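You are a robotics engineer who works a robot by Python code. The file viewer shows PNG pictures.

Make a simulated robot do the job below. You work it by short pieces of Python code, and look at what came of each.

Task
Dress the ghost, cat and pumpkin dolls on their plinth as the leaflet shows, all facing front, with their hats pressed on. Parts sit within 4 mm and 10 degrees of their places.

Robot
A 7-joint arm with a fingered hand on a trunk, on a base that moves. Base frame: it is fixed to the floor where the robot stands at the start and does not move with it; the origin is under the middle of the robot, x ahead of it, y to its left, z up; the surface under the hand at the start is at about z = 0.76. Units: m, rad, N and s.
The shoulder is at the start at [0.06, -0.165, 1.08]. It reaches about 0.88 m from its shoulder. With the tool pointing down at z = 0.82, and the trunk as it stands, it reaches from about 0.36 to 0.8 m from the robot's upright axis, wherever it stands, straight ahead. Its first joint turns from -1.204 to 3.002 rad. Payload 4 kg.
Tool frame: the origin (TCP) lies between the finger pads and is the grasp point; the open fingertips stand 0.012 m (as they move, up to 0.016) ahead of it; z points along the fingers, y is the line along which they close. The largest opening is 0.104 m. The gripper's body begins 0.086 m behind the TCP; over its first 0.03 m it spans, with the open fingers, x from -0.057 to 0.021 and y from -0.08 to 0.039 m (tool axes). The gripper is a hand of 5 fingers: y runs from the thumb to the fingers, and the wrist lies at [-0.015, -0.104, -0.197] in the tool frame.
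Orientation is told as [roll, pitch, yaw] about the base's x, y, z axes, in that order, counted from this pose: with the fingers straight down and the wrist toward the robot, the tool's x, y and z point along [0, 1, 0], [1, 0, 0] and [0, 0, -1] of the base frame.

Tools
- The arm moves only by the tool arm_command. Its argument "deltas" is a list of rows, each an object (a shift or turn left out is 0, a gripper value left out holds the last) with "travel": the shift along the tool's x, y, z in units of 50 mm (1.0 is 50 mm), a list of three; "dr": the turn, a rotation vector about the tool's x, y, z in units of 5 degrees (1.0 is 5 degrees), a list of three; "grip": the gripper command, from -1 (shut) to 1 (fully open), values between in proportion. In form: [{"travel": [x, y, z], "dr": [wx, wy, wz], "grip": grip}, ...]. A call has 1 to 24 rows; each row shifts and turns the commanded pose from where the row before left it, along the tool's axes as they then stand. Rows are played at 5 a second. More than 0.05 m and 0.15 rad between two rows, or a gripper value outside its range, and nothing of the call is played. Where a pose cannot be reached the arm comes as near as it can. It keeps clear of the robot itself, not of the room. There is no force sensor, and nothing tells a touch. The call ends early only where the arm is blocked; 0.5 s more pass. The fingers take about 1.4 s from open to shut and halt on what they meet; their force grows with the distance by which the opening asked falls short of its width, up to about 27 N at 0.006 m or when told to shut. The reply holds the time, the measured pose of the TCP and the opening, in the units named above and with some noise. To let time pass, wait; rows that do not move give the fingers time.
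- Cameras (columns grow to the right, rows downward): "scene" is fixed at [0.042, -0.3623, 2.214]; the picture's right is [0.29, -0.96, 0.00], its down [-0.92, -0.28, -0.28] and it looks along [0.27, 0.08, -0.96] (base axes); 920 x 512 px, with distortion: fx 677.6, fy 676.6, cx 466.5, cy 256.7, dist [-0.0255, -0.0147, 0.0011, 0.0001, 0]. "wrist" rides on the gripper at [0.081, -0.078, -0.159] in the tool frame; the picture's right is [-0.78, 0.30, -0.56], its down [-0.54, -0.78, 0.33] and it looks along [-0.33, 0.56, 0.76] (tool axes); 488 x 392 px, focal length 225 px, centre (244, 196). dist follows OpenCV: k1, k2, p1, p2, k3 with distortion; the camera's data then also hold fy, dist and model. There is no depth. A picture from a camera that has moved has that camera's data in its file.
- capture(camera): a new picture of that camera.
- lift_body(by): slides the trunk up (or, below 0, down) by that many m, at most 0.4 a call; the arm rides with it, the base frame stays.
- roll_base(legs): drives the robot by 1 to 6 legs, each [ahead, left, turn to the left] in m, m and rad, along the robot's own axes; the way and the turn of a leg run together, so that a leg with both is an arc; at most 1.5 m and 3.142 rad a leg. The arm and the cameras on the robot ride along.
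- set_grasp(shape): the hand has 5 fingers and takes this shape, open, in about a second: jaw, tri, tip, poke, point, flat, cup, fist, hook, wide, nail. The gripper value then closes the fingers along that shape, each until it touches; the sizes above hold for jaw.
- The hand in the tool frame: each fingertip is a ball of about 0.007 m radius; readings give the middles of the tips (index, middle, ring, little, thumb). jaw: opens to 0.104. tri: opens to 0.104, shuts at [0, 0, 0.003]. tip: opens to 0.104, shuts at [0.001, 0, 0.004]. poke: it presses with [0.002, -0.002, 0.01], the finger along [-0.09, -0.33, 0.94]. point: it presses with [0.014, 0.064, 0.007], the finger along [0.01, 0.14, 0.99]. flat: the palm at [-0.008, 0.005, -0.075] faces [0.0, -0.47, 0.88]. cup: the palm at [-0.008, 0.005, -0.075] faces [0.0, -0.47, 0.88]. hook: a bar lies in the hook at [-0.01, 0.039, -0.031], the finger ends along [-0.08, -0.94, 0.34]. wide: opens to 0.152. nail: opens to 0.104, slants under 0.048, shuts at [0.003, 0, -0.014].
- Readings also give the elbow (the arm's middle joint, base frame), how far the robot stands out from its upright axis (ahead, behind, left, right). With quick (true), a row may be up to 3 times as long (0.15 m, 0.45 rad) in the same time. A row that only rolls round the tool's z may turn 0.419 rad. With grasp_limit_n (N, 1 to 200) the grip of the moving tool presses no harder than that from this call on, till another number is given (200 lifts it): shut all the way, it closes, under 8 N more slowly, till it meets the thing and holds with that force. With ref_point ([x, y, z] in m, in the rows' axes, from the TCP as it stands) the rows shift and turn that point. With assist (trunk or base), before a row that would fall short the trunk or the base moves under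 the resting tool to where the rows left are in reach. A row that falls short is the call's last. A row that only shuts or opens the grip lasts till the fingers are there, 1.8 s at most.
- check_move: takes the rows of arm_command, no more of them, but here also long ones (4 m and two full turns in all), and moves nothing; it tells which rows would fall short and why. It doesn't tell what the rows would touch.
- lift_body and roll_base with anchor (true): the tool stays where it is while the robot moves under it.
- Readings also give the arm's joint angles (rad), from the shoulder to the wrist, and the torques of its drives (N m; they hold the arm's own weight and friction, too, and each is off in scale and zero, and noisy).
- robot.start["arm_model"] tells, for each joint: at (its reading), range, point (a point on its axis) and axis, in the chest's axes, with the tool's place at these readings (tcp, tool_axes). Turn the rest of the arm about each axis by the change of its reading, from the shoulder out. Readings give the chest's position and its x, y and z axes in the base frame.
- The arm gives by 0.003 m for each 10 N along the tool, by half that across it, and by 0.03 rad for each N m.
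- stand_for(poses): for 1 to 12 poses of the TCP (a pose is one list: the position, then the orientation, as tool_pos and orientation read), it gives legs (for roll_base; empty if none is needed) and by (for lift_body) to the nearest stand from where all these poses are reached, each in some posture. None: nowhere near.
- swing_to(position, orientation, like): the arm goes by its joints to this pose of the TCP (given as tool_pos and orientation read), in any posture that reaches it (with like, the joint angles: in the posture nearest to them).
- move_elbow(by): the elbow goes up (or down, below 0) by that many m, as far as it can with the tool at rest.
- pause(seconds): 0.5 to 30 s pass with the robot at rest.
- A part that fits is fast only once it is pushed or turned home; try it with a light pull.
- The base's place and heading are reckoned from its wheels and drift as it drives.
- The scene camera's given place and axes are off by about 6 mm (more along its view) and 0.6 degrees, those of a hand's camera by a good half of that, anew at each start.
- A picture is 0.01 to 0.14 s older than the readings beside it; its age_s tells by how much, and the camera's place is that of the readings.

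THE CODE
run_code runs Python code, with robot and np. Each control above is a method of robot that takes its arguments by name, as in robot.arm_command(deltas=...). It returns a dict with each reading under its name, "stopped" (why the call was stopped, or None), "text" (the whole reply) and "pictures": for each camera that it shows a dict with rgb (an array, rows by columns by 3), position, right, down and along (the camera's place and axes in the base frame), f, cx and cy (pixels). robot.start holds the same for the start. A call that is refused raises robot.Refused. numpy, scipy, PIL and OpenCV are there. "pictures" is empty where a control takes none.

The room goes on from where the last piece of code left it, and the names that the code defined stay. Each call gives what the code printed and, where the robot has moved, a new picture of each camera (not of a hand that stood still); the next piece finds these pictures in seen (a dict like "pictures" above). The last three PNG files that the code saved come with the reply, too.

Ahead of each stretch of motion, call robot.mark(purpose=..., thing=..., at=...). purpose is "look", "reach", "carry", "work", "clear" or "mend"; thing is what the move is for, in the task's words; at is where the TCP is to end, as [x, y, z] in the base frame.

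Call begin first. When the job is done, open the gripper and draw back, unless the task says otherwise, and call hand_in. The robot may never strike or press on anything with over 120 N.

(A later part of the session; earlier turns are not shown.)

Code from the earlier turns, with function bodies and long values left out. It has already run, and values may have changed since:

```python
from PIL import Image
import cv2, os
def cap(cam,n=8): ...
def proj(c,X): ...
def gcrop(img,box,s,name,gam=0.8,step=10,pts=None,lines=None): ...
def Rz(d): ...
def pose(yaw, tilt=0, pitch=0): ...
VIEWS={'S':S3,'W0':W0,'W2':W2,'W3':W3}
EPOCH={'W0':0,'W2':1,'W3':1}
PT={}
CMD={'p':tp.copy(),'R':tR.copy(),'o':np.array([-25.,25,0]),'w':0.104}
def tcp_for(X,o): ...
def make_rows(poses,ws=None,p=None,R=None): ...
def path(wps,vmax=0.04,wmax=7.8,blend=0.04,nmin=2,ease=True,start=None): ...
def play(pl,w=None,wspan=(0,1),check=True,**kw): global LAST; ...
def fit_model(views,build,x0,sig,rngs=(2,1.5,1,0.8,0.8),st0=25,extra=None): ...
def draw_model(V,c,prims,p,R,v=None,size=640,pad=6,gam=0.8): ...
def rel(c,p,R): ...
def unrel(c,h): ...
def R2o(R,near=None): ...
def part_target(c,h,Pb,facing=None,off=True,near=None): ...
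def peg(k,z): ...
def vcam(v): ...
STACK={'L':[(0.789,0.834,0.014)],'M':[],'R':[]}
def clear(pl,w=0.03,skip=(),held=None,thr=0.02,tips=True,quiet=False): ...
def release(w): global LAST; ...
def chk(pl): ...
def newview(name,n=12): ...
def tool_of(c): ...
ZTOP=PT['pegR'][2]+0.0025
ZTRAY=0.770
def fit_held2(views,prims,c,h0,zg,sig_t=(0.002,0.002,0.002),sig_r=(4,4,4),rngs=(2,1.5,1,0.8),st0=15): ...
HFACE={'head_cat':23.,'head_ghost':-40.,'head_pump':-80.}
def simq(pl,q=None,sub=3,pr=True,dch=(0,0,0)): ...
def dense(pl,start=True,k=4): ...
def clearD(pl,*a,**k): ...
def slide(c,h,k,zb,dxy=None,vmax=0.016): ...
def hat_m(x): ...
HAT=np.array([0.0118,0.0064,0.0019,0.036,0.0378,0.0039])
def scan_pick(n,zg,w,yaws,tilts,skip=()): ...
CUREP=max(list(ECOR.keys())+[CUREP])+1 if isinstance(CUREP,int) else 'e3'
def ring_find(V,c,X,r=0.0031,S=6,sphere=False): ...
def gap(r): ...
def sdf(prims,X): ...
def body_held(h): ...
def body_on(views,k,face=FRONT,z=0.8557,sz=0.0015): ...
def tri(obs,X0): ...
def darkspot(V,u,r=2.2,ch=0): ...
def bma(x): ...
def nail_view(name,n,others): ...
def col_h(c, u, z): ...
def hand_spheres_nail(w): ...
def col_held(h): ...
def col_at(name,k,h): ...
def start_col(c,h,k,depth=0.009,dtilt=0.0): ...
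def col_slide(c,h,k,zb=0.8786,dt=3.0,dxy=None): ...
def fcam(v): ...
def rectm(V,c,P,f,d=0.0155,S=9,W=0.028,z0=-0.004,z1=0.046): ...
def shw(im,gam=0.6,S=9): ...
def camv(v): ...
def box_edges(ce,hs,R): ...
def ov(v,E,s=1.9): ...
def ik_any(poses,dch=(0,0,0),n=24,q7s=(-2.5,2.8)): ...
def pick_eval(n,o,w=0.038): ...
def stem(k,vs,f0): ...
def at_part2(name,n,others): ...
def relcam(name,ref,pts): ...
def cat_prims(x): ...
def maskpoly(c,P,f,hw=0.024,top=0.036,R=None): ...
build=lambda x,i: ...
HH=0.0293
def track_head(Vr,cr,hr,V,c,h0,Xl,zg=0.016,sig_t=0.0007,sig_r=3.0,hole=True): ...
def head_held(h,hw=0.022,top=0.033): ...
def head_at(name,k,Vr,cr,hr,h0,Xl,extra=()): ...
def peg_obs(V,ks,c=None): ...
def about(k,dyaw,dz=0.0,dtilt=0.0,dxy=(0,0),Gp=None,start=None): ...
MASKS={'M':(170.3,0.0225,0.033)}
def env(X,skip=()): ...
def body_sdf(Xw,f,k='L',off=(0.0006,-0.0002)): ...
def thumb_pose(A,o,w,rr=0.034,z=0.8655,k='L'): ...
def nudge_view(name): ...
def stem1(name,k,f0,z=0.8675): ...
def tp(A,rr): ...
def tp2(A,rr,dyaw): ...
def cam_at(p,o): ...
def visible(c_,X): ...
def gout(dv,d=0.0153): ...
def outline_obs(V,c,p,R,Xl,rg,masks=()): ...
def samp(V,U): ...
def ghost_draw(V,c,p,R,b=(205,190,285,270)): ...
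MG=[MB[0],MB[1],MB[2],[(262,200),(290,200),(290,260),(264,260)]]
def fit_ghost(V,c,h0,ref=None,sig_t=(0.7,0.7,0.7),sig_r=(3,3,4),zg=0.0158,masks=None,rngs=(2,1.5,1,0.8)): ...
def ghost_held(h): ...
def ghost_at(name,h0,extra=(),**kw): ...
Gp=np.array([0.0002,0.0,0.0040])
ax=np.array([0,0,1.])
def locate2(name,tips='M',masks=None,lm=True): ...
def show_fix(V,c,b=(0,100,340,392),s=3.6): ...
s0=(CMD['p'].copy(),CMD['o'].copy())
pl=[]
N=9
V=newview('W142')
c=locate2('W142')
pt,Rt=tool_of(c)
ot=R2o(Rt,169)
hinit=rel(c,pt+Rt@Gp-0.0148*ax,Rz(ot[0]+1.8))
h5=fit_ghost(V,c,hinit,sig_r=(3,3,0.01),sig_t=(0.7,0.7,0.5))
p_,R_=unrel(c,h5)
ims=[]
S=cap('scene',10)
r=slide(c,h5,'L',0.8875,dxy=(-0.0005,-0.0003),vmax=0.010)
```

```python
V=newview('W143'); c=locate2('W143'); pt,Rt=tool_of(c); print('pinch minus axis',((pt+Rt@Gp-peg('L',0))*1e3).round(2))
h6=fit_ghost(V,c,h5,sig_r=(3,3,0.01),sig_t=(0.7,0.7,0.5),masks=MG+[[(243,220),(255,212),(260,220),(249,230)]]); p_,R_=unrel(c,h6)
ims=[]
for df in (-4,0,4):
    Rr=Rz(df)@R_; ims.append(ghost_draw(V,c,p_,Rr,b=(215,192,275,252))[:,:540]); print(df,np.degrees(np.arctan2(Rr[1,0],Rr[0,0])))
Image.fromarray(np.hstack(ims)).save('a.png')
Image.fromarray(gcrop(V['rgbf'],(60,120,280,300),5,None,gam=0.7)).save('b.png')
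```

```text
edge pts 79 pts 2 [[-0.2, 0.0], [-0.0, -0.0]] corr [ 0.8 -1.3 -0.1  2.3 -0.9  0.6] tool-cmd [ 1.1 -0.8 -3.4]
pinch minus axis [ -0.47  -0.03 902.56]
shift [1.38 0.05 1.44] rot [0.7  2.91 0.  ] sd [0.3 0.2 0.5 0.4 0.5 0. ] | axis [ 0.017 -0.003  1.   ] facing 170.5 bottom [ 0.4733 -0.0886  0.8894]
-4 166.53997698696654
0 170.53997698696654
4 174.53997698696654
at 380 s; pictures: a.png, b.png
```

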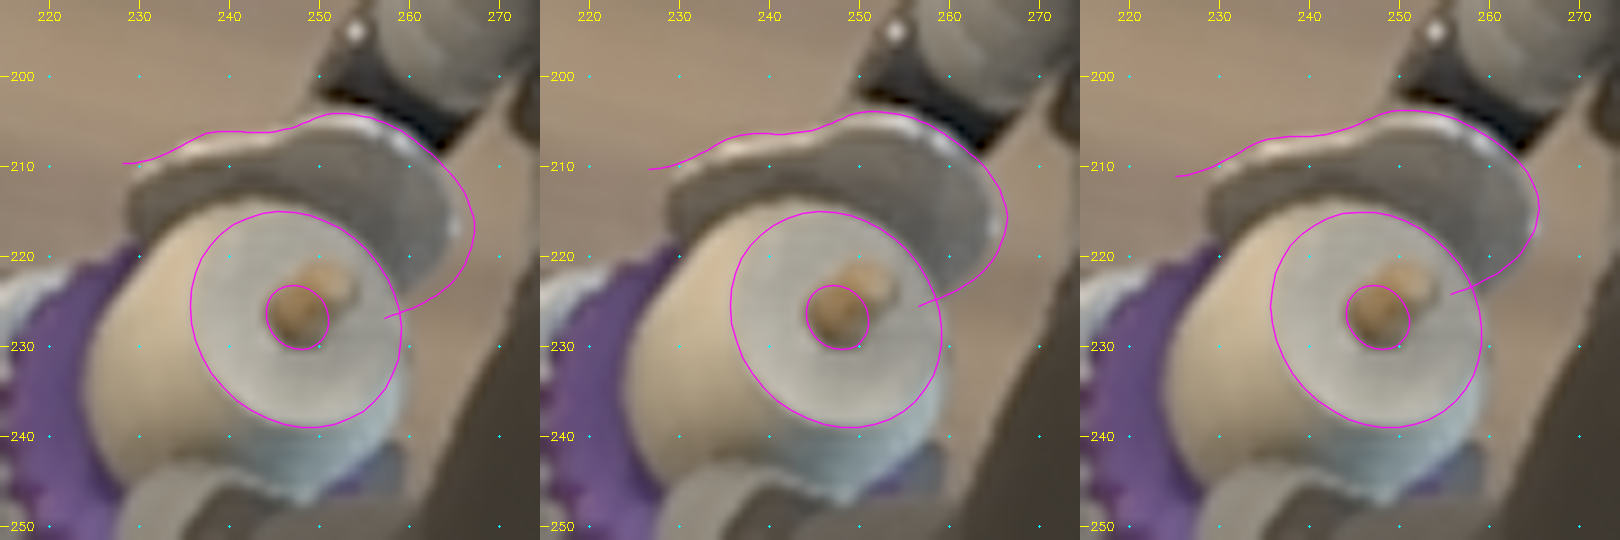

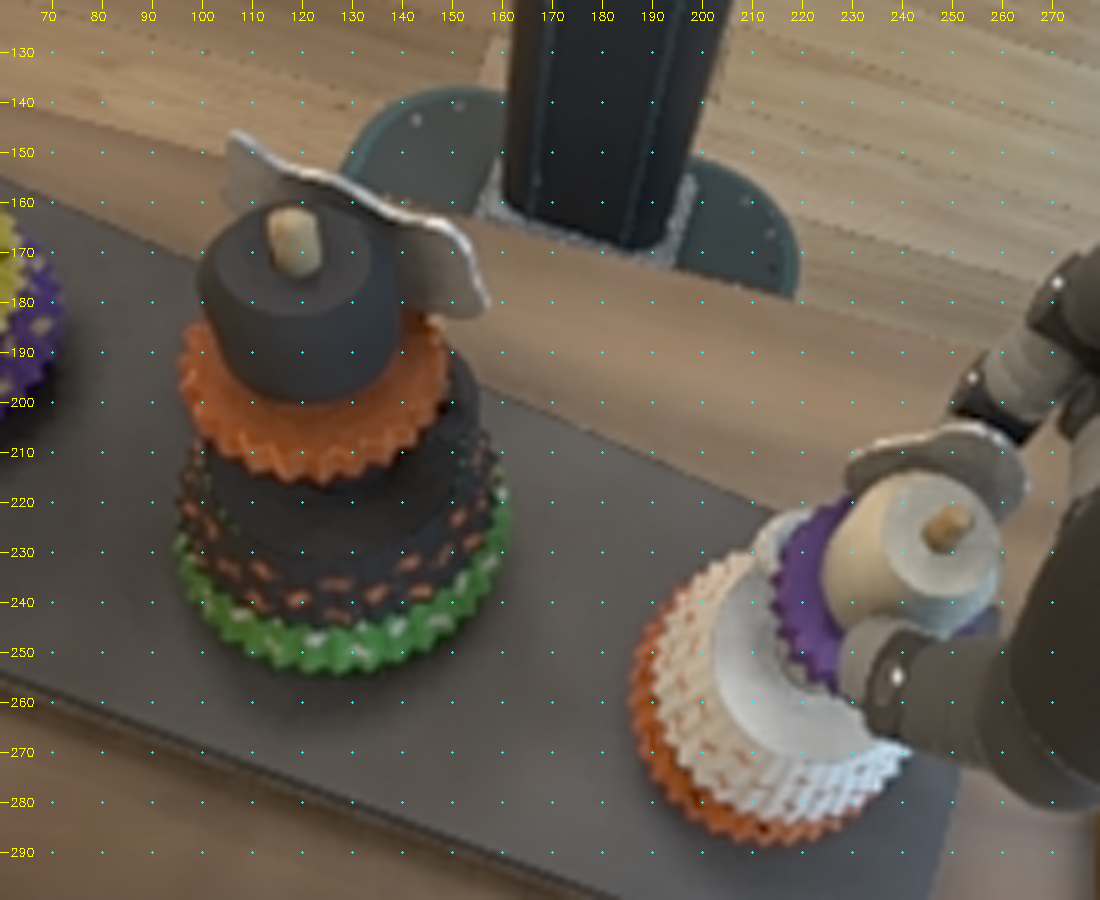

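```python
play([(CMD['p']+[0.0003,0,-0.001],CMD['o'])])
robot.mark(purpose='clear',thing='ghost head',at=[float(CMD['p'][0]),float(CMD['p'][1]),0.96])
r=release(0.042)
STACK['L']=STACK['L']+[(0.8867,0.916,0.0142)]; MASKS['L']=(170.3,0.017,0.042); del HFACE['head_ghost'], HFACE['head_cat']
print('pump')
for yw,ts_ in ((12,(-25,-15,-5)),(22,(-25,-15,-5)),(2,(-15,-5,5)),(-78,(5,15,25)),(102,(-35,-25,-15))):
  for t in ts_:
    for sk in ((),('hat_o',)):
        o=(yw,t,0); X=np.r_[PT['head_pump'][:2],ZTRAY+0.016]; p=tcp_for(X,o)
        cl=clear([(p+[0,0,z],o) for z in (0,0.015,0.03)],0.04,skip=('head_pump','table')+sk,thr=0.02,quiet=True); cs_=clear([(p,o)],0.04,thr=0.02,quiet=True,tips=False,skip=[k for k in env(np.zeros((1,1,3))) if k!='head_pump'])
        if sk==():
            y2=yw+248.3; y2=y2-360 if y2>185 else y2; o2=(y2,t,0); P2=[(tcp_for(peg('R',z),o2),o2) for z in (0.955,0.903)]
            mg,Q=ik_any([(p,o)]+P2,q7s=(-2.8,2.9)); c2=clear(P2,0.04,skip=('pegR','dollR'),thr=0.03,quiet=True)
            print(yw,t,[(a[0],a[1],str(a[2])) for a in cl+cs_],'->',round(y2),mg.round(2),Q[0].round(1),Q[1].round(1),[(a[0],a[1],str(a[2])) for a in c2])
```

```text
t 381.0 stopped None pos [ 0.4736 -0.0846  0.9074] err mm [ 2.   1.7 -1.4] rot err mrad [-10.   6.  -6.] w 0.0271 
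  q [1.302, -0.164, -1.621, 0.894, 1.923, -1.798, -1.766] elbow [0.4179, -0.3114, 1.154] tq [21.38, -2.46, 5.22, 1.64, 0.82, -0.05, -0.11] tips [0.0011, 0.0203, 0.0031] [-0.0006, -0.0207, 0.0025] trunk [-0.737, 0.173]
t 383.2 stopped None pos [ 0.4727 -0.0854  0.9055] err mm [ 1.1  0.9 -3.3] rot err mrad [-10.   6.  -6.] w 0.043 
  q [1.3, -0.161, -1.621, 0.901, 1.922, -1.796, -1.765] elbow [0.4184, -0.3127, 1.153] tq [22.05, -1.63, 5.68, 2.42, 0.81, -0.45, 0.04] tips [0.0, 0.0274, 0.0037] [-0.0001, -0.0285, 0.0032] trunk [-0.737, 0.173]
pump
12 -25 [(0, 'wall', 'index'), (11, 'head_pump', 'curl')] -> -100 [0.39 0.23 0.2 ] [ 0.9  0.6 -0.9  0.7  0.6 -0.6 -0.1] [ 1.9  0.3 -2.3  1.7  2.1 -1.7  2.8] []
12 -15 [(-1, 'wall', 'index'), (8, 'head_pump', 'curl')] -> -100 [ 0.24  0.06 -1.  ] [ 0.9  0.3  0.1  0.5  0.4 -0.8 -0.7] [ 1.9  0.2 -2.3  1.8  2.  -1.6  2.9] []
12 -5 [(-2, 'wall', 'index'), (4, 'head_pump', 'curl')] -> -100 [-1. -1. -1.] [ 1.1  0.4 -1.1  0.1  1.7 -0.6 -0.9] [ 1.7  0.4 -2.   1.9  1.7 -1.8 -3. ] []
22 -25 [(6, 'wall', 'index'), (14, 'hat_o', 'index'), (11, 'head_pump', 'curl')] -> -90 [0.38 0.31 0.28] [ 1.1  0.7 -1.5  0.7  1.2 -0.4 -0.3] [ 1.9  0.2 -2.2  1.7  2.  -1.7  2.7] []
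22 -15 [(3, 'wall', 'curl'), (19, 'hat_o', 'index'), (8, 'head_pump', 'curl')] -> -90 [0.14 0.13 0.09] [ 1.1  0.6 -1.3  0.4  1.7 -0.5 -0.8] [ 1.9  0.3 -2.2  1.9  1.9 -1.6  2.9] []
22 -5 [(0, 'wall', 'curl'), (4, 'head_pump', 'curl')] -> -90 [-1. -1. -1.] [ 1.1  0.4 -1.   0.1  1.8 -0.8 -1.2] [ 1.8  0.4 -2.   2.   1.6 -1.8 -3. ] []
2 -15 [(-4, 'wall', 'index'), (8, 'head_pump', 'curl')] -> -110 [ 0.27 -1.   -1.  ] [ 0.9  0.4 -0.4  0.6  0.5 -0.7 -0.2] [ 1.6  0.5 -1.8  1.8  1.8 -1.9 -3. ] []
2 -5 [(-4, 'wall', 'index'), (3, 'head_pump', 'curl')] -> -110 [0.08 0.03 0.03] [ 1.1  0.5 -1.4  0.4  1.6 -0.5 -0.3] [ 1.7  0.4 -2.   1.9  1.8 -1.8 -3. ] []
2 5 [(-3, 'wall', 'index'), (0, 'head_pump', 'curl')] -> -110 [-1.    0.21  0.23] [ 1.1  0.5 -1.1  0.3  1.7 -0.7 -0.6] [ 1.8  0.3 -2.1  2.   1.7 -1.7 -2.8] []
-78 5 [(-31, 'wall', 'cam'), (0, 'hat_o', 'ttip'), (3, 'head_pump', 'curl')] -> 170 [-1.    0.37  0.41] [ 0.9  0.3 -0.2  0.5 -0.3 -1.1  1.4] [ 1.5  0.6 -1.8  1.7  2.1 -1.6 -1.9] []
-78 15 [(0, 'hat_o', 'ttip'), (1, 'wall', 'cam'), (1, 'head_pump', 'curl')] -> 170 [0.2  0.32 0.35] [ 0.9  0.2 -0.1  0.5 -0.4 -1.   1.5] [ 1.6  0.5 -1.9  1.7  2.1 -1.7 -1.8] []
-78 25 [(0, 'hat_o', 'ttip'), (1, 'head_pump', 'curl')] -> 170 [0.44 0.26 0.29] [ 0.7  0.4 -0.3  0.7 -0.1 -0.9  1.7] [ 1.6  0.4 -1.9  1.6  2.1 -1.7 -1.7] [(22, 'maskM', 'curl')]
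102 -35 [(2, 'hat_o', 'itip'), (6, 'head_pump', 'thumb')] -> -10 [-1.    0.29  0.24] [ 1.2  0.7 -2.   0.5 -0.   1.1  0.3] [ 1.9  0.2 -2.2  2.2  1.2 -1.7  2. ] []
102 -25 [(2, 'hat_o', 'itip'), (18, 'wall', 'curl'), (6, 'head_pump', 'thumb')] -> -10 [-1.    0.23  0.25] [ 1.   0.7 -0.9  0.5  1.9 -1.3 -2.4] [ 1.8  0.3 -2.2  2.3  1.  -1.7  2. ] []
102 -15 [(2, 'hat_o', 'itip'), (9, 'wall', 'curl'), (6, 'head_pump', 'thumb')] -> -10 [-1.    0.14  0.21] [ 1.2  0.5 -1.3  0.1 -0.9  1.5  0.7] [ 1.7  0.5 -2.1  2.4  0.9 -1.7  2. ] []
at 383 s; pictures: scene, wrist
```

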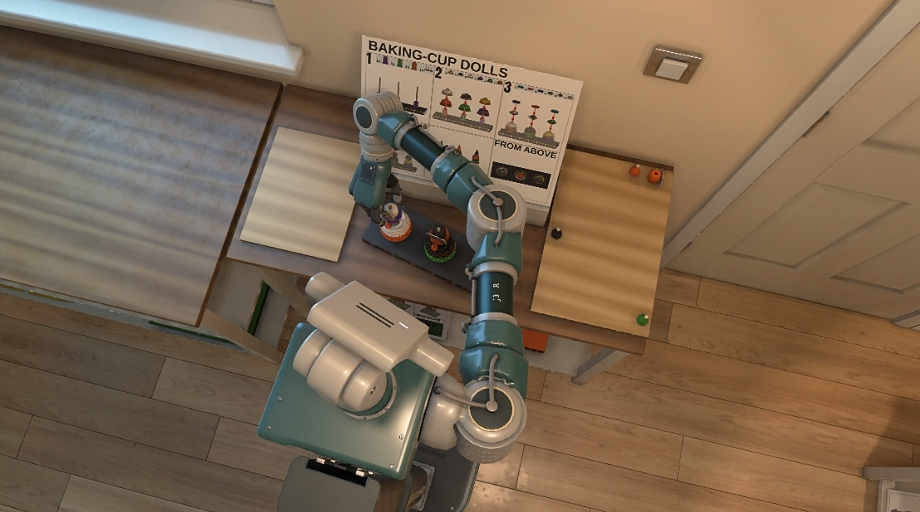

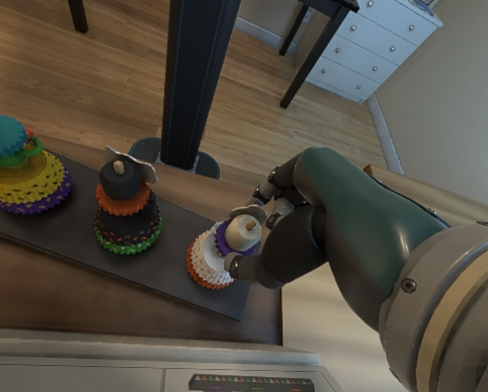

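```python
V=newview('W144'); c=locate2('W144')
oH=np.array([20.,-25.,-1.]); XH=np.r_[PT['head_pump'][:2],ZTRAY+0.016]; pH=tcp_for(XH,oH)+[0.003,0.001,0.0005]; hov=pH+[-0.002,0,0.024]
p0=CMD['p'].copy(); o0=CMD['o'].copy()
up=[(p0+[0,0,z],o0) for z in (0.005,0.018,0.036)]
pl2=path([(p0+[0,0,0.064],o0),(np.array([0.475,-0.22,0.985]),(115,3,0)),(np.array([0.55,-0.47,0.96]),(55,-12,-1)),(hov+[-0.035,0.0,0.06],oH+[4,2,0]),(hov+[0,0,0.015],oH),(hov,oH)],blend=0.035,vmax=0.036,start=up[-1])
clearD(up,0.042,thr=0.015); cl=clear(dense([up[-1]]+pl2,start=False),0.042,thr=0.03); ok=chk(up+pl2); Q=simq((up+pl2)[::2]+[pl2[-1],(pH,oH)])
o2=np.array([-91.7,-25,-1.]); pR=tcp_for(peg('R',0.955),o2)
pl3=path([(pH+[-0.02,0,0.06],oH),(np.array([0.60,-0.52,0.93]),(-15,-25,-1)),(np.array([0.47,-0.37,0.98]),(-75,-25,-1)),(pR+[0,0,0.015],o2),(pR,o2),(pR-[0,0,0.052],o2)],start=(pH,oH),vmax=0.035)
clear(pl3,0.025,thr=0.04,tips=False); Q3=simq(pl3[::2]+[pl3[-1]],q=Q[-1])
```

```text
edge pts 76 pts 2 [[-0.2, 0.1], [-0.0, -0.0]] corr [ 0.4 -3.2  0.1  1.8  1.9  0.6] tool-cmd [ 0.3 -1.  -4.3]
clearance mm: [(0, 'maskL', 'curl', 0), (4, 'dollL', 'ttip', 0), (8, 'pegL', 'curl', 0)]
clearance mm: [(4, 'wall', 'index', 104), (8, 'head_pump', 'ttip', 104), (11, 'maskL', 'itip', 0), (20, 'pegL', 'ttip', 0), (21, 'dollL', 'ttip', 0), (25, 'hat_o', 'itip', 104)]
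29 rows: every row is in reach
[ 1.31 -0.13 -1.61  0.95  1.93 -1.79 -1.75] 0.0
[ 1.36 -0.12 -1.58  1.    1.96 -1.82 -1.71] 0.0
[ 1.39  0.01 -1.53  1.15  2.01 -1.77 -1.56] 0.0
[ 1.36  0.23 -1.48  1.37  2.02 -1.61 -1.37] 0.0
[ 1.34  0.44 -1.44  1.56  2.   -1.45 -1.19] 0.0
[ 1.31  0.64 -1.41  1.73  1.94 -1.29 -1.03] 0.0
[ 1.28  0.85 -1.39  1.84  1.88 -1.15 -0.93] 0.0
[ 1.25  1.04 -1.38  1.9   1.81 -1.   -0.84] 0.0
[ 1.22  1.19 -1.39  1.93  1.7  -0.86 -0.72] 0.0
[ 1.19  1.3  -1.4   1.92  1.55 -0.74 -0.53] 0.0
[ 1.16  1.26 -1.41  1.77  1.4  -0.67 -0.39] 0.0
[ 1.15  1.16 -1.42  1.57  1.26 -0.62 -0.27] 0.0
[ 1.14  1.03 -1.42  1.33  1.14 -0.58 -0.17] 0.0
[ 1.12  0.83 -1.42  1.    1.05 -0.52 -0.12] 0.0
[ 1.09  0.71 -1.43  0.8   1.06 -0.45 -0.15] 0.0
[ 1.09  0.71 -1.43  0.8   1.06 -0.45 -0.15] 0.0
[ 1.06  0.65 -1.42  0.68  1.13 -0.4  -0.23] 0.0
clearance mm: [(-1, 'pegR', 'curl', 19), (10, 'wall', 'curl', 0), (17, 'hat_o', 'index', 0), (18, 'head_pump', 'thumb', 0), (27, 'dollR', 'thumb', 19)]
[ 1.07  0.71 -1.42  0.8   1.05 -0.44 -0.14] 0.0
[ 1.07  0.89 -1.35  1.21  0.73 -0.69  0.26] 0.0
[ 1.05  0.96 -1.32  1.54  0.52 -1.05  0.65] 0.0
[ 1.05  0.96 -1.29  1.77  0.47 -1.43  0.92] 0.0
[ 1.05  0.86 -1.27  1.86  0.48 -1.8   1.17] 0.0
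[ 1.28  0.76 -1.52  1.87  0.73 -2.01  1.58] 0.0
[ 1.57  0.63 -1.85  1.85  1.18 -2.01  2.05] 0.0
[ 1.67  0.51 -1.94  1.82  1.51 -2.01  2.41] 0.0
[ 1.63  0.4  -1.9   1.75  1.76 -2.01  2.75] 0.0
[ 1.53  0.35 -1.94  1.68  1.71 -1.93  2.79] 0.0
[ 1.51  0.35 -1.96  1.67  1.69 -1.92  2.79] 0.0
at 383 s; pictures: scene, wrist
```

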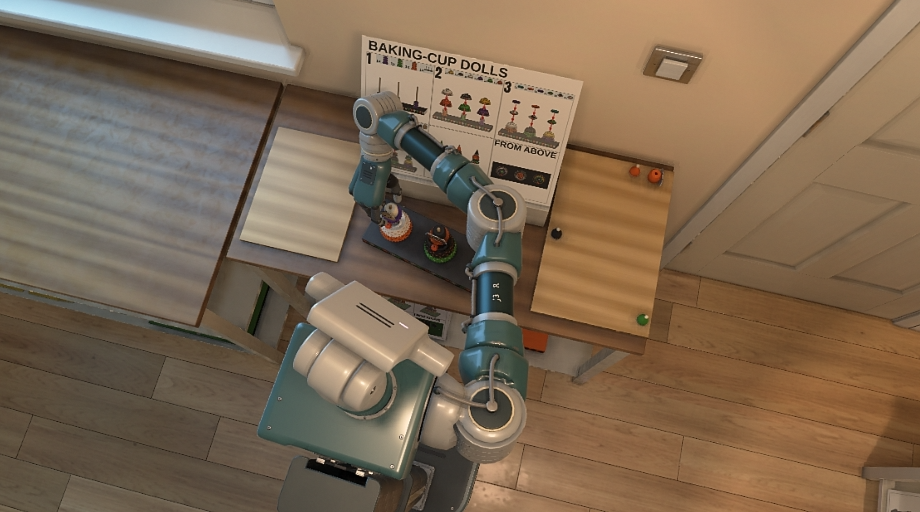

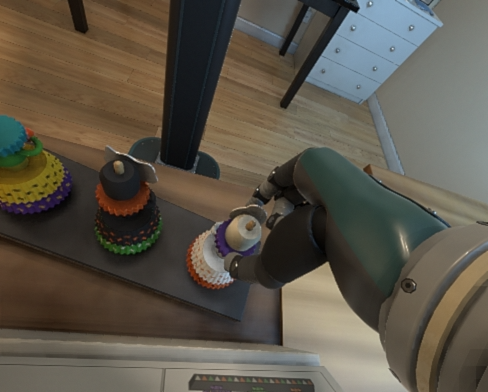

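```python
ZGP=0.019
oH=np.array([21.,-23.,-1.]); XH=np.r_[PT['head_pump'][:2],ZTRAY+ZGP]; pH=tcp_for(XH,oH)+[0.003,0.001,0.0005]; hov=pH+[-0.002,0,0.022]
pl2=path([(p0+[0,0,0.066],o0),(np.array([0.475,-0.22,0.985]),(115,3,0)),(np.array([0.55,-0.47,0.96]),(55,-12,-1)),(hov+[-0.035,0.0,0.06],oH+[4,2,0]),(hov+[0,0,0.015],oH),(hov,oH)],blend=0.035,vmax=0.036,start=up[-1])
o2=np.array([-90.7,-23,-1.]); pR=tcp_for(peg('R',ZTOP+0.012+ZGP),o2)
pl3=path([(pH+[-0.02,0,0.06],oH),(np.array([0.62,-0.53,0.92]),(-15,-12,-1)),(np.array([0.51,-0.41,0.975]),(-65,-8,-1)),(pR+[0.005,-0.01,0.016],o2+[0,4,0]),(pR,o2),(pR-[0,0,0.052],o2)],start=(pH,oH),vmax=0.035)
clear(pl3,0.025,thr=0.04,tips=False); Q=simq((up+pl2)[::3]+[(pH,oH)],pr=False); Q3=simq(pl3[::2]+[pl3[-1]],q=Q[-1])
full=(up+pl2)[2::3]+[(pH,oH)]+pl3[1::2]+[pl3[-1]]; print(len(full))
print(robot.check_move(deltas=make_rows([(p,pose(*o)) for p,o in full]))['text'])
```

```text
clearance mm: [(2, 'pegR', 'curl', 19), (9, 'wall', 'curl', 0), (18, 'hat_o', 'index', 0), (21, 'head_pump', 'thumb', 0), (29, 'dollR', 'thumb', 19)]
[ 1.08  0.71 -1.42  0.77  1.19 -0.44 -0.27] 0.0
[ 1.09  0.89 -1.36  1.17  0.87 -0.66  0.18] 0.0
[ 1.06  0.98 -1.3   1.5   0.67 -0.96  0.65] 0.0
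[ 1.04  1.02 -1.26  1.74  0.6  -1.26  1.01] 0.0
[ 1.04  0.97 -1.24  1.88  0.58 -1.58  1.32] 0.0
[ 1.04  0.87 -1.21  1.96  0.6  -1.9   1.6 ] 0.0
[ 1.37  0.79 -1.57  1.99  0.93 -2.01  2.12] 0.0
[ 1.6   0.6  -1.83  1.94  1.35 -2.01  2.56] 0.0
[ 1.62  0.44 -1.87  1.83  1.68 -2.01  2.83] 0.0
[ 1.51  0.37 -1.91  1.72  1.66 -1.96  2.82] 0.0
[ 1.49  0.36 -1.92  1.7   1.64 -1.94  2.82] 0.0
21
every row is in reach
fingertips at the last pose, as now bent (base frame): [[0.435, -0.33, 0.905], [0.447, -0.297, 0.954], [0.436, -0.294, 0.968], [0.428, -0.293, 0.979], [0.436, -0.273, 0.904]]
at 383 s; pictures: scene, wrist
```

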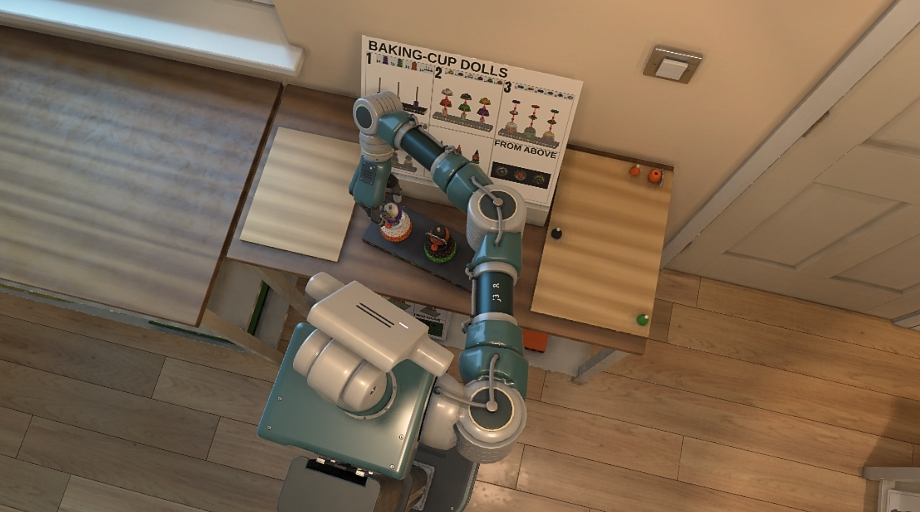

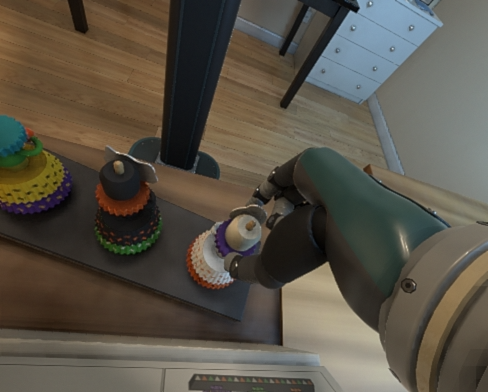

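```python
cl=clear(dense([up[-1]]+pl2,start=False),0.042,thr=0.03)
play(up)
robot.mark(purpose='reach',thing='pumpkin head',at=[float(a) for a in pH])
r=play(pl2[:13]); r=play(pl2[13:]) if False else None
print(len(pl2))
```

```text
clearance mm: [(4, 'wall', 'index', 104), (8, 'head_pump', 'ttip', 104), (11, 'maskL', 'itip', 0), (20, 'pegL', 'ttip', 0), (21, 'dollL', 'ttip', 0), (25, 'hat_o', 'itip', 104)]
t 384.3 stopped None pos [ 0.473  -0.0829  0.9413] err mm [ 1.4  3.4 -3.5] rot err mrad [-9.  4. -5.] w 0.043 
  q [1.346, -0.143, -1.574, 0.953, 1.946, -1.838, -1.71] elbow [0.4212, -0.3183, 1.169] tq [23.14, -1.98, 5.93, 1.6, 0.96, -0.63, -0.03] tips [0.0, 0.0274, 0.0037] [-0.0001, -0.0285, 0.0032] trunk [-0.737, 0.173]
t 388.0 stopped None pos [ 0.5194 -0.363   0.9691] err mm [ 0.8  2.2 -1.4] rot err mrad [-4.  9. -5.] w 0.043 
  q [1.267, 1.098, -1.422, 1.916, 1.744, -0.93, -0.744] elbow [0.2599, -0.6774, 1.1946] tq [15.69, 1.35, 7.61, 1.71, 0.45, 0.9, 0.06] tips [0.0, 0.0274, 0.0037] [-0.0001, -0.0285, 0.0032] trunk [-0.737, 0.173]
26
at 388 s; pictures: scene, wrist
```

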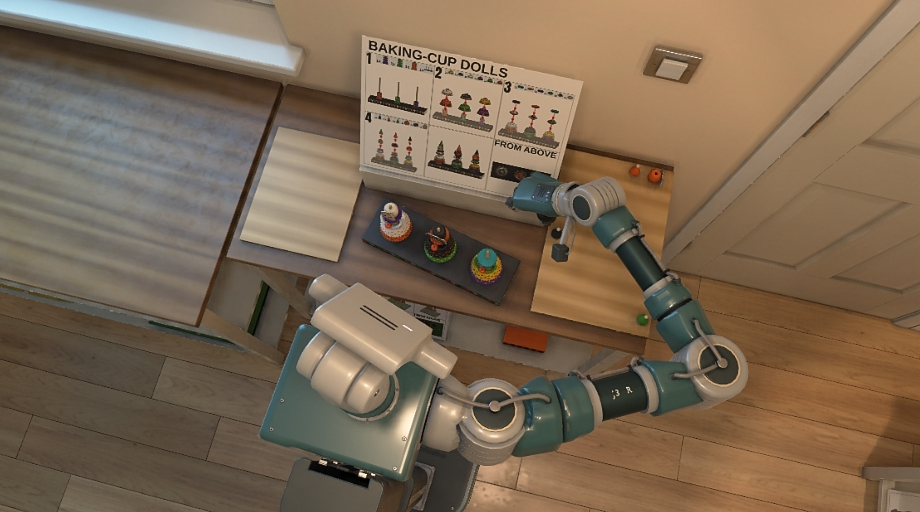

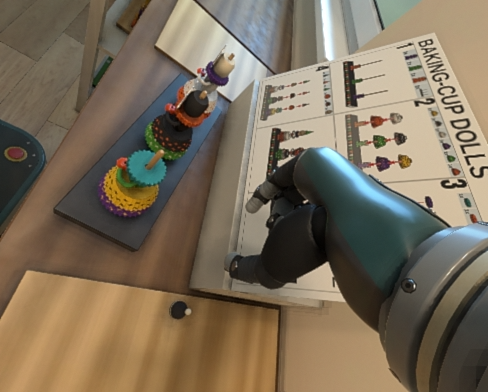

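```python
import inspect
V=newview('W145'); S=cap('scene',12); VIEWS['S145']=S
Image.fromarray(cv2.resize(V['rgb'],None,fx=2,fy=2,interpolation=cv2.INTER_CUBIC)).save('a.png')
Image.fromarray(S['rgb']).save('b.png')
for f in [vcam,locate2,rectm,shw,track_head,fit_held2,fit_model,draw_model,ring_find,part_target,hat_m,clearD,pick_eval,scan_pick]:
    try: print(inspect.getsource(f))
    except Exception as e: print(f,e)
print(HAT,HH,STACK,MASKS,HFACE)
for p,o in pl2[12:]: print(p.round(4),o.round(1))
```

```text
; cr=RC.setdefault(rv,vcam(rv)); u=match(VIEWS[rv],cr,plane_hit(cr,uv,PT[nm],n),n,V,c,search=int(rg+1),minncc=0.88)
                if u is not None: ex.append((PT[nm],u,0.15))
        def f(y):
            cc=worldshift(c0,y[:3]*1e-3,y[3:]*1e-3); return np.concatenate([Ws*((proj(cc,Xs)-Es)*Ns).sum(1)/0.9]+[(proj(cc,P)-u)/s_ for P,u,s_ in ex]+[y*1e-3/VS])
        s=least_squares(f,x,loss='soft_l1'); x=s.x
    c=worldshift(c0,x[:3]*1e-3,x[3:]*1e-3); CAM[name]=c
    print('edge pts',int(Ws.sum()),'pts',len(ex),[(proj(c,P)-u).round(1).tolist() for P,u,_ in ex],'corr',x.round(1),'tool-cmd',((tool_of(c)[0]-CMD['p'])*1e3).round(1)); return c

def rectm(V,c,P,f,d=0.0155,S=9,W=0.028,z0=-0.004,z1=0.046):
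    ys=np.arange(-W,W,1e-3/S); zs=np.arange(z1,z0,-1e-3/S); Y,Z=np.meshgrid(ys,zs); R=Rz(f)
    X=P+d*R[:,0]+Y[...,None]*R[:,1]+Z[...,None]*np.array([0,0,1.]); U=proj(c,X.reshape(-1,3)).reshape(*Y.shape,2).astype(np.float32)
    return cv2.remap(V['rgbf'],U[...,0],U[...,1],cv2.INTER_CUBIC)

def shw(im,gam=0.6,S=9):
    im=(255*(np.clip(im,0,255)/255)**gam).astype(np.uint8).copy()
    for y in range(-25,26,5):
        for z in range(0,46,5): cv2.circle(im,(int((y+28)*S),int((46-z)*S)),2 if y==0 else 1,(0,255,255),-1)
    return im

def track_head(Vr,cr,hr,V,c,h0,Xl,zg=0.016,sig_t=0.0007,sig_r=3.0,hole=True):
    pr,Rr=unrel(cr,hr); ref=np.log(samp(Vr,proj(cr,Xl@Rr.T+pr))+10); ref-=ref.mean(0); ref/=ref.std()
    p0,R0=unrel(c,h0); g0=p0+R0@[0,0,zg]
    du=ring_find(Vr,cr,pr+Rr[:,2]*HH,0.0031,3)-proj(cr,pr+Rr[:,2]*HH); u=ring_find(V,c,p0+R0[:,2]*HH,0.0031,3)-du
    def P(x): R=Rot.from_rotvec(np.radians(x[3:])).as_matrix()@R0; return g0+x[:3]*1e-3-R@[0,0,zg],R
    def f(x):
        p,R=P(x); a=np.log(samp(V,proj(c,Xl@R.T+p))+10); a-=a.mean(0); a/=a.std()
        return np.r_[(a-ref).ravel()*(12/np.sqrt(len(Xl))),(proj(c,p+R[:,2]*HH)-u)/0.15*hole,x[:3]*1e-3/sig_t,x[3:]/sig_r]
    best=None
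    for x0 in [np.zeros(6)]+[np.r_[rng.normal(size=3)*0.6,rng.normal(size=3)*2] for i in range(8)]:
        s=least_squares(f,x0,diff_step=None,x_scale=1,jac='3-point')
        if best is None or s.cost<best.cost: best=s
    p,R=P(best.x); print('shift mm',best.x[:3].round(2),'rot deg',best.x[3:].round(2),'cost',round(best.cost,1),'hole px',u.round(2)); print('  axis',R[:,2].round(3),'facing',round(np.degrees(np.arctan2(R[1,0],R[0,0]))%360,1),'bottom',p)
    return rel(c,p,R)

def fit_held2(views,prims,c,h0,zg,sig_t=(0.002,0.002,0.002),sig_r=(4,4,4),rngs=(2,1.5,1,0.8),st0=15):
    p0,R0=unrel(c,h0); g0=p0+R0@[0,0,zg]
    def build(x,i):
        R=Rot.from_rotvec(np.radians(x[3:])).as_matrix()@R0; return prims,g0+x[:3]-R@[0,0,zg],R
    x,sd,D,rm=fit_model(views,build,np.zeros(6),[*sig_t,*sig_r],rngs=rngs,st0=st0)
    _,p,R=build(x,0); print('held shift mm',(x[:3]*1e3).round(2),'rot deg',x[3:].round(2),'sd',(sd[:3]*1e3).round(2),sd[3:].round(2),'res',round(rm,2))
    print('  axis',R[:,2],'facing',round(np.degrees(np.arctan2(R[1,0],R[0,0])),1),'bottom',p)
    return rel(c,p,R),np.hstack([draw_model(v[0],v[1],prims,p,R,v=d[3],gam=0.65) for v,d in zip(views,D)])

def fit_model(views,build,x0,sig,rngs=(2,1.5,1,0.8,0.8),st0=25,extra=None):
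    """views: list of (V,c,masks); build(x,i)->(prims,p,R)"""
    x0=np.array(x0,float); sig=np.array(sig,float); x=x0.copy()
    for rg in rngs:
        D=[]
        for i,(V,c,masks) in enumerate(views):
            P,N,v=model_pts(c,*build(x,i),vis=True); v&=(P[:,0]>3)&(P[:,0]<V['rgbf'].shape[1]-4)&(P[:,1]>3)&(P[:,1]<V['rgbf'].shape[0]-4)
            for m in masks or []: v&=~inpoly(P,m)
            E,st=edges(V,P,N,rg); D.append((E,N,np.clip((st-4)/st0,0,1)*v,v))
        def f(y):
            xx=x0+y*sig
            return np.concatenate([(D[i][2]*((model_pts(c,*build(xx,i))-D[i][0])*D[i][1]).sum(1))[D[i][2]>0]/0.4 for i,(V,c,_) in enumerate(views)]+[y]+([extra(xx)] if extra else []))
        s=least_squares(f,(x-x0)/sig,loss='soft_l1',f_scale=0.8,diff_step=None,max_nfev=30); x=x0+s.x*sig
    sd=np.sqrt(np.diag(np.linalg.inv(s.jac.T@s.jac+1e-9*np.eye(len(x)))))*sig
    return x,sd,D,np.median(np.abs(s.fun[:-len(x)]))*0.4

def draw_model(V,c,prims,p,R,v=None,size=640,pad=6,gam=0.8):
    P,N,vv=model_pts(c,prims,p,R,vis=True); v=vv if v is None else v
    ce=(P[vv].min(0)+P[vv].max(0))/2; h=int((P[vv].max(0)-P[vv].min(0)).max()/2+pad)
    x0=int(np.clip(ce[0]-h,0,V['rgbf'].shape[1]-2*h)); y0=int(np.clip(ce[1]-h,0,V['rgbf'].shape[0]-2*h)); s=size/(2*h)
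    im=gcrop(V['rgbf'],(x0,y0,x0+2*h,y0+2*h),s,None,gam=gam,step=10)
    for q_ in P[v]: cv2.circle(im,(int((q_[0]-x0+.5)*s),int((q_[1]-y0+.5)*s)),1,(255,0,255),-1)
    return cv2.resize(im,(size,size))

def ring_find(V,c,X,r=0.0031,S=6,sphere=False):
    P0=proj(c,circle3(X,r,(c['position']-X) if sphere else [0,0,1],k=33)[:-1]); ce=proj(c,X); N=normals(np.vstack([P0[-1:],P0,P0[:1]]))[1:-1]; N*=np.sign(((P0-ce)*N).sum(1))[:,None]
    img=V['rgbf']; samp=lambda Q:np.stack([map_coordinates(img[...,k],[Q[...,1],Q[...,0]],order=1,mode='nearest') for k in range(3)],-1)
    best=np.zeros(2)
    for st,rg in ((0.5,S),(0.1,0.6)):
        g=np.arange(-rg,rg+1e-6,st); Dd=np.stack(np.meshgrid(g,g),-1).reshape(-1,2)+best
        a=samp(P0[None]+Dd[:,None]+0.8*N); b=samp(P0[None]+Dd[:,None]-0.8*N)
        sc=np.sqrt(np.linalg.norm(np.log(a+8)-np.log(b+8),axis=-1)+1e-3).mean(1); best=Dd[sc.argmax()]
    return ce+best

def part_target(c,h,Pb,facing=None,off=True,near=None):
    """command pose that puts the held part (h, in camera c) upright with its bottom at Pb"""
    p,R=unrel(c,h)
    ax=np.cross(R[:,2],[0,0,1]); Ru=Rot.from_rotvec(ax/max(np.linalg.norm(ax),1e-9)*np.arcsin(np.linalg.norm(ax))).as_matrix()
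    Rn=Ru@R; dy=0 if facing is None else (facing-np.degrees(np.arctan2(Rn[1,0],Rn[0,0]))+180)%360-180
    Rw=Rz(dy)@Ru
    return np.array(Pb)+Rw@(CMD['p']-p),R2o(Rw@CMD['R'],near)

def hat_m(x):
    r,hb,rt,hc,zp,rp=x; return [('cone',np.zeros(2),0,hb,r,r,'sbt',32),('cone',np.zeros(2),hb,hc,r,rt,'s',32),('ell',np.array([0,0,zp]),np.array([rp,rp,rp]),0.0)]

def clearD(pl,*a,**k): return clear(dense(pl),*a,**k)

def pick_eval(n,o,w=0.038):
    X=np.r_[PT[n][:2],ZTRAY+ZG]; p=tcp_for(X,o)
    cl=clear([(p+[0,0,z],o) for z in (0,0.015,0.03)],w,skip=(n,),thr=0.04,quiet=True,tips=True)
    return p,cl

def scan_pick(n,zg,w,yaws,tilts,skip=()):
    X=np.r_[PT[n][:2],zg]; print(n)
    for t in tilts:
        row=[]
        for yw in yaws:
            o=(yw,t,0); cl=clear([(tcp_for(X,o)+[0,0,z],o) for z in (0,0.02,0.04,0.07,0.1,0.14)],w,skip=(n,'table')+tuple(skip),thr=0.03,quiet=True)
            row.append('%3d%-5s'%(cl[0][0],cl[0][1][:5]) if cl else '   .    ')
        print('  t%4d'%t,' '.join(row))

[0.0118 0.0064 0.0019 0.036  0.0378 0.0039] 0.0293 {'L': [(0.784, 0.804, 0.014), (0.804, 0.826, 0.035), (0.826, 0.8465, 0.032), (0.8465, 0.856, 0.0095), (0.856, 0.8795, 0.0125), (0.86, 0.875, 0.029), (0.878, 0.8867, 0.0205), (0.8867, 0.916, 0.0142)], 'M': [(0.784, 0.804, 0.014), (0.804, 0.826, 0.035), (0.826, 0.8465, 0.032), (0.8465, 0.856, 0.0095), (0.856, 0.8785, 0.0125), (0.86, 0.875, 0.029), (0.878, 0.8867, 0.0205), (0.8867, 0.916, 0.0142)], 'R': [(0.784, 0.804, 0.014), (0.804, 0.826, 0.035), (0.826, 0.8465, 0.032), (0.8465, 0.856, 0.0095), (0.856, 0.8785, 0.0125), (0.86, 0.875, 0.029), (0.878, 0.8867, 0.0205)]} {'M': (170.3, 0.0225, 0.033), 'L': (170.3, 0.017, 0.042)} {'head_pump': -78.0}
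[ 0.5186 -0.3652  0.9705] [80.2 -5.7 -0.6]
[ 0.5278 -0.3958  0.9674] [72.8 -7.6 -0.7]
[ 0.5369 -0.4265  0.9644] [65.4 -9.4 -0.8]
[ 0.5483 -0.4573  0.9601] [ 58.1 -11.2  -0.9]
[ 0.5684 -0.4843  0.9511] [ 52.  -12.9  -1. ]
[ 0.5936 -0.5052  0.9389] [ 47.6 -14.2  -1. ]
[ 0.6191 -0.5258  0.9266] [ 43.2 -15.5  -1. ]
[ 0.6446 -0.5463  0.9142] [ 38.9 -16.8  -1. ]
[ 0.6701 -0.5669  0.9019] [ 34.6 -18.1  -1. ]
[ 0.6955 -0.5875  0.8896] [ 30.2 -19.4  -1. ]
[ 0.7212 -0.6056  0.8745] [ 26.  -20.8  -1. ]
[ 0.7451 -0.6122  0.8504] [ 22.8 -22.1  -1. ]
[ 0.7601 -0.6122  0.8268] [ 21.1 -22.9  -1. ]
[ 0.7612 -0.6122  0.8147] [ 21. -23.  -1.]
at 388 s; pictures: a.png, b.png
```

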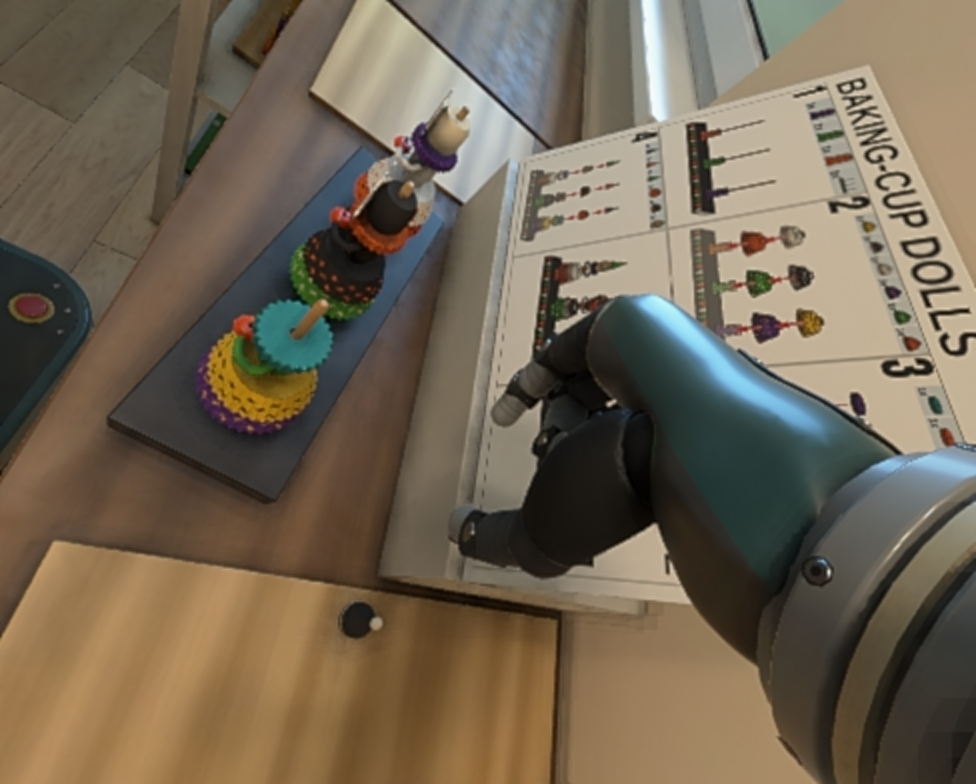

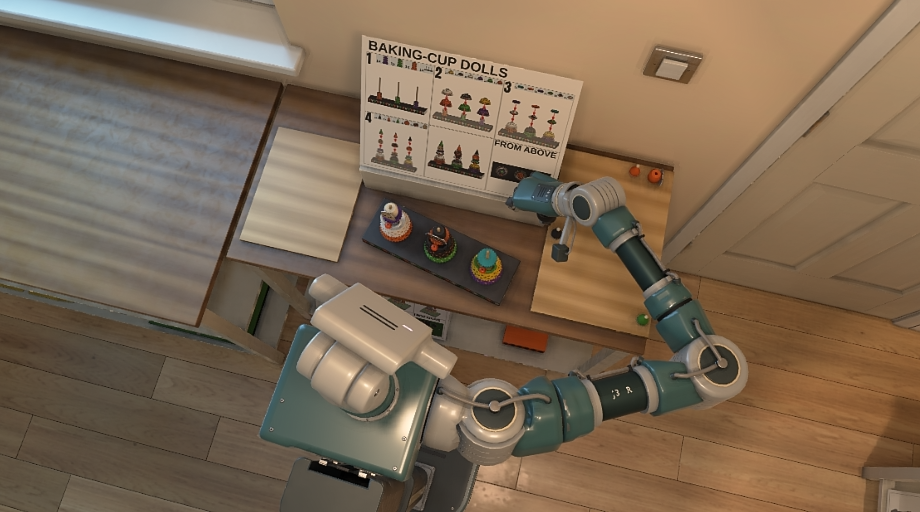

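```python
c=locate2('W145',tips='LMR')
a=gcrop(V['rgbf'],(160,30,260,140),8,None,gam=0.7,step=0)
# overlay mask plane lines for expected facing
def masklines(c,k,f,hw,z0,z1,d=0.0153):
    P=peg(k,0.8867); R=Rz(f)
    return proj(c,np.array([P+R@[d,y,z] for y,z in [(-hw,z0),(hw,z0),(hw,z1),(-hw,z1),(-hw,z0)]]))
b=gcrop(V['rgbf'],(160,30,260,140),8,None,gam=0.7,step=0,lines=[masklines(c,'L',170.3,0.017,0,0.042),masklines(c,'M',170.3,0.0225,0,0.033)])
Image.fromarray(np.hstack([a,b])).save('a.png')
gcrop(S['rgbf'],(370,190,520,295),8,'b.png',gam=0.7,step=0)
```

```text
edge pts 151 pts 25 [[0.2, -0.5], [-0.8, 0.6], [-0.9, 0.3], [-0.2, 0.1], [-0.0, -0.1], [-0.0, -0.1], [0.1, -0.2], [-0.0, 0.1], [-0.0, 0.2], [-0.0, 0.0], [-0.0, 0.0], [0.2, -0.2], [-0.1, 0.0], [0.1, -0.1], [0.1, 0.0], [-0.0, 0.0], [0.0, -0.1], [-0.0, -0.1], [0.1, -0.0], [-0.0, -0.1], [-0.0, -0.0], [0.0, -0.2], [0.1, 0.1], [-0.1, 0.2], [0.1, -0.1]] corr [-0.3 -1.6 -0.2  1.9 -3.8 -2.2] tool-cmd [-0.5  0.8 -2.2]
at 388 s; pictures: a.png, b.png
```

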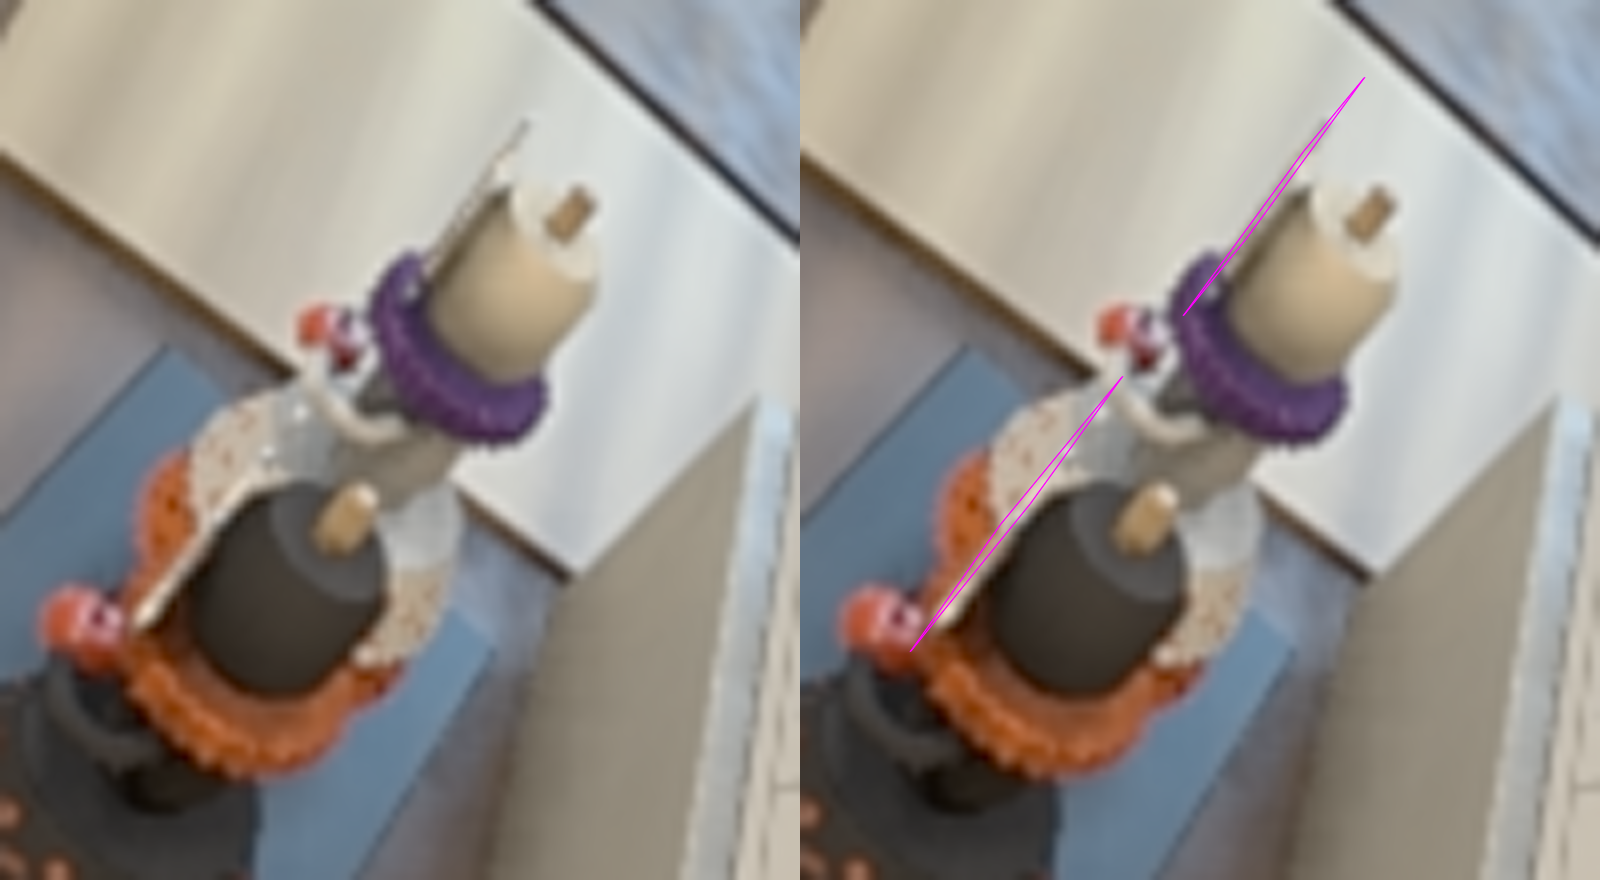

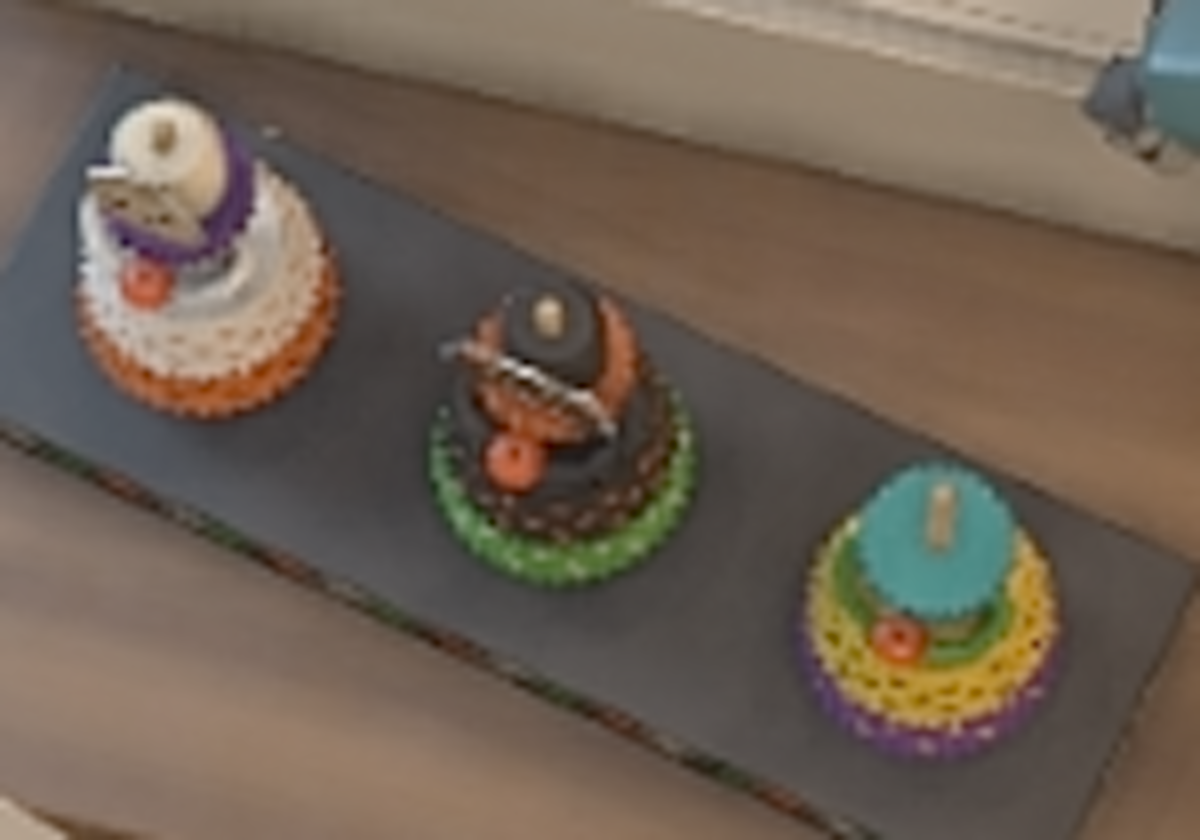

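```python
robot.mark(purpose='reach',thing='pumpkin head',at=[float(x) for x in pH])
r=play(pl2[13:])
```

```text
t 391.0 stopped None pos [ 0.7563 -0.6136  0.8156] err mm [-4.9 -1.4  0.9] rot err mrad [-3.  5. -3.] w 0.043 
  q [1.119, 0.735, -1.485, 0.833, 1.141, -0.457, -0.166] elbow [0.3376, -0.5983, 1.1269] tq [22.66, 2.42, 5.49, 0.63, 0.02, 1.27, 0.0] tips [0.0, 0.0274, 0.0037] [-0.0001, -0.0285, 0.0032] trunk [-0.737, 0.173]
at 391 s; pictures: scene, wrist
```

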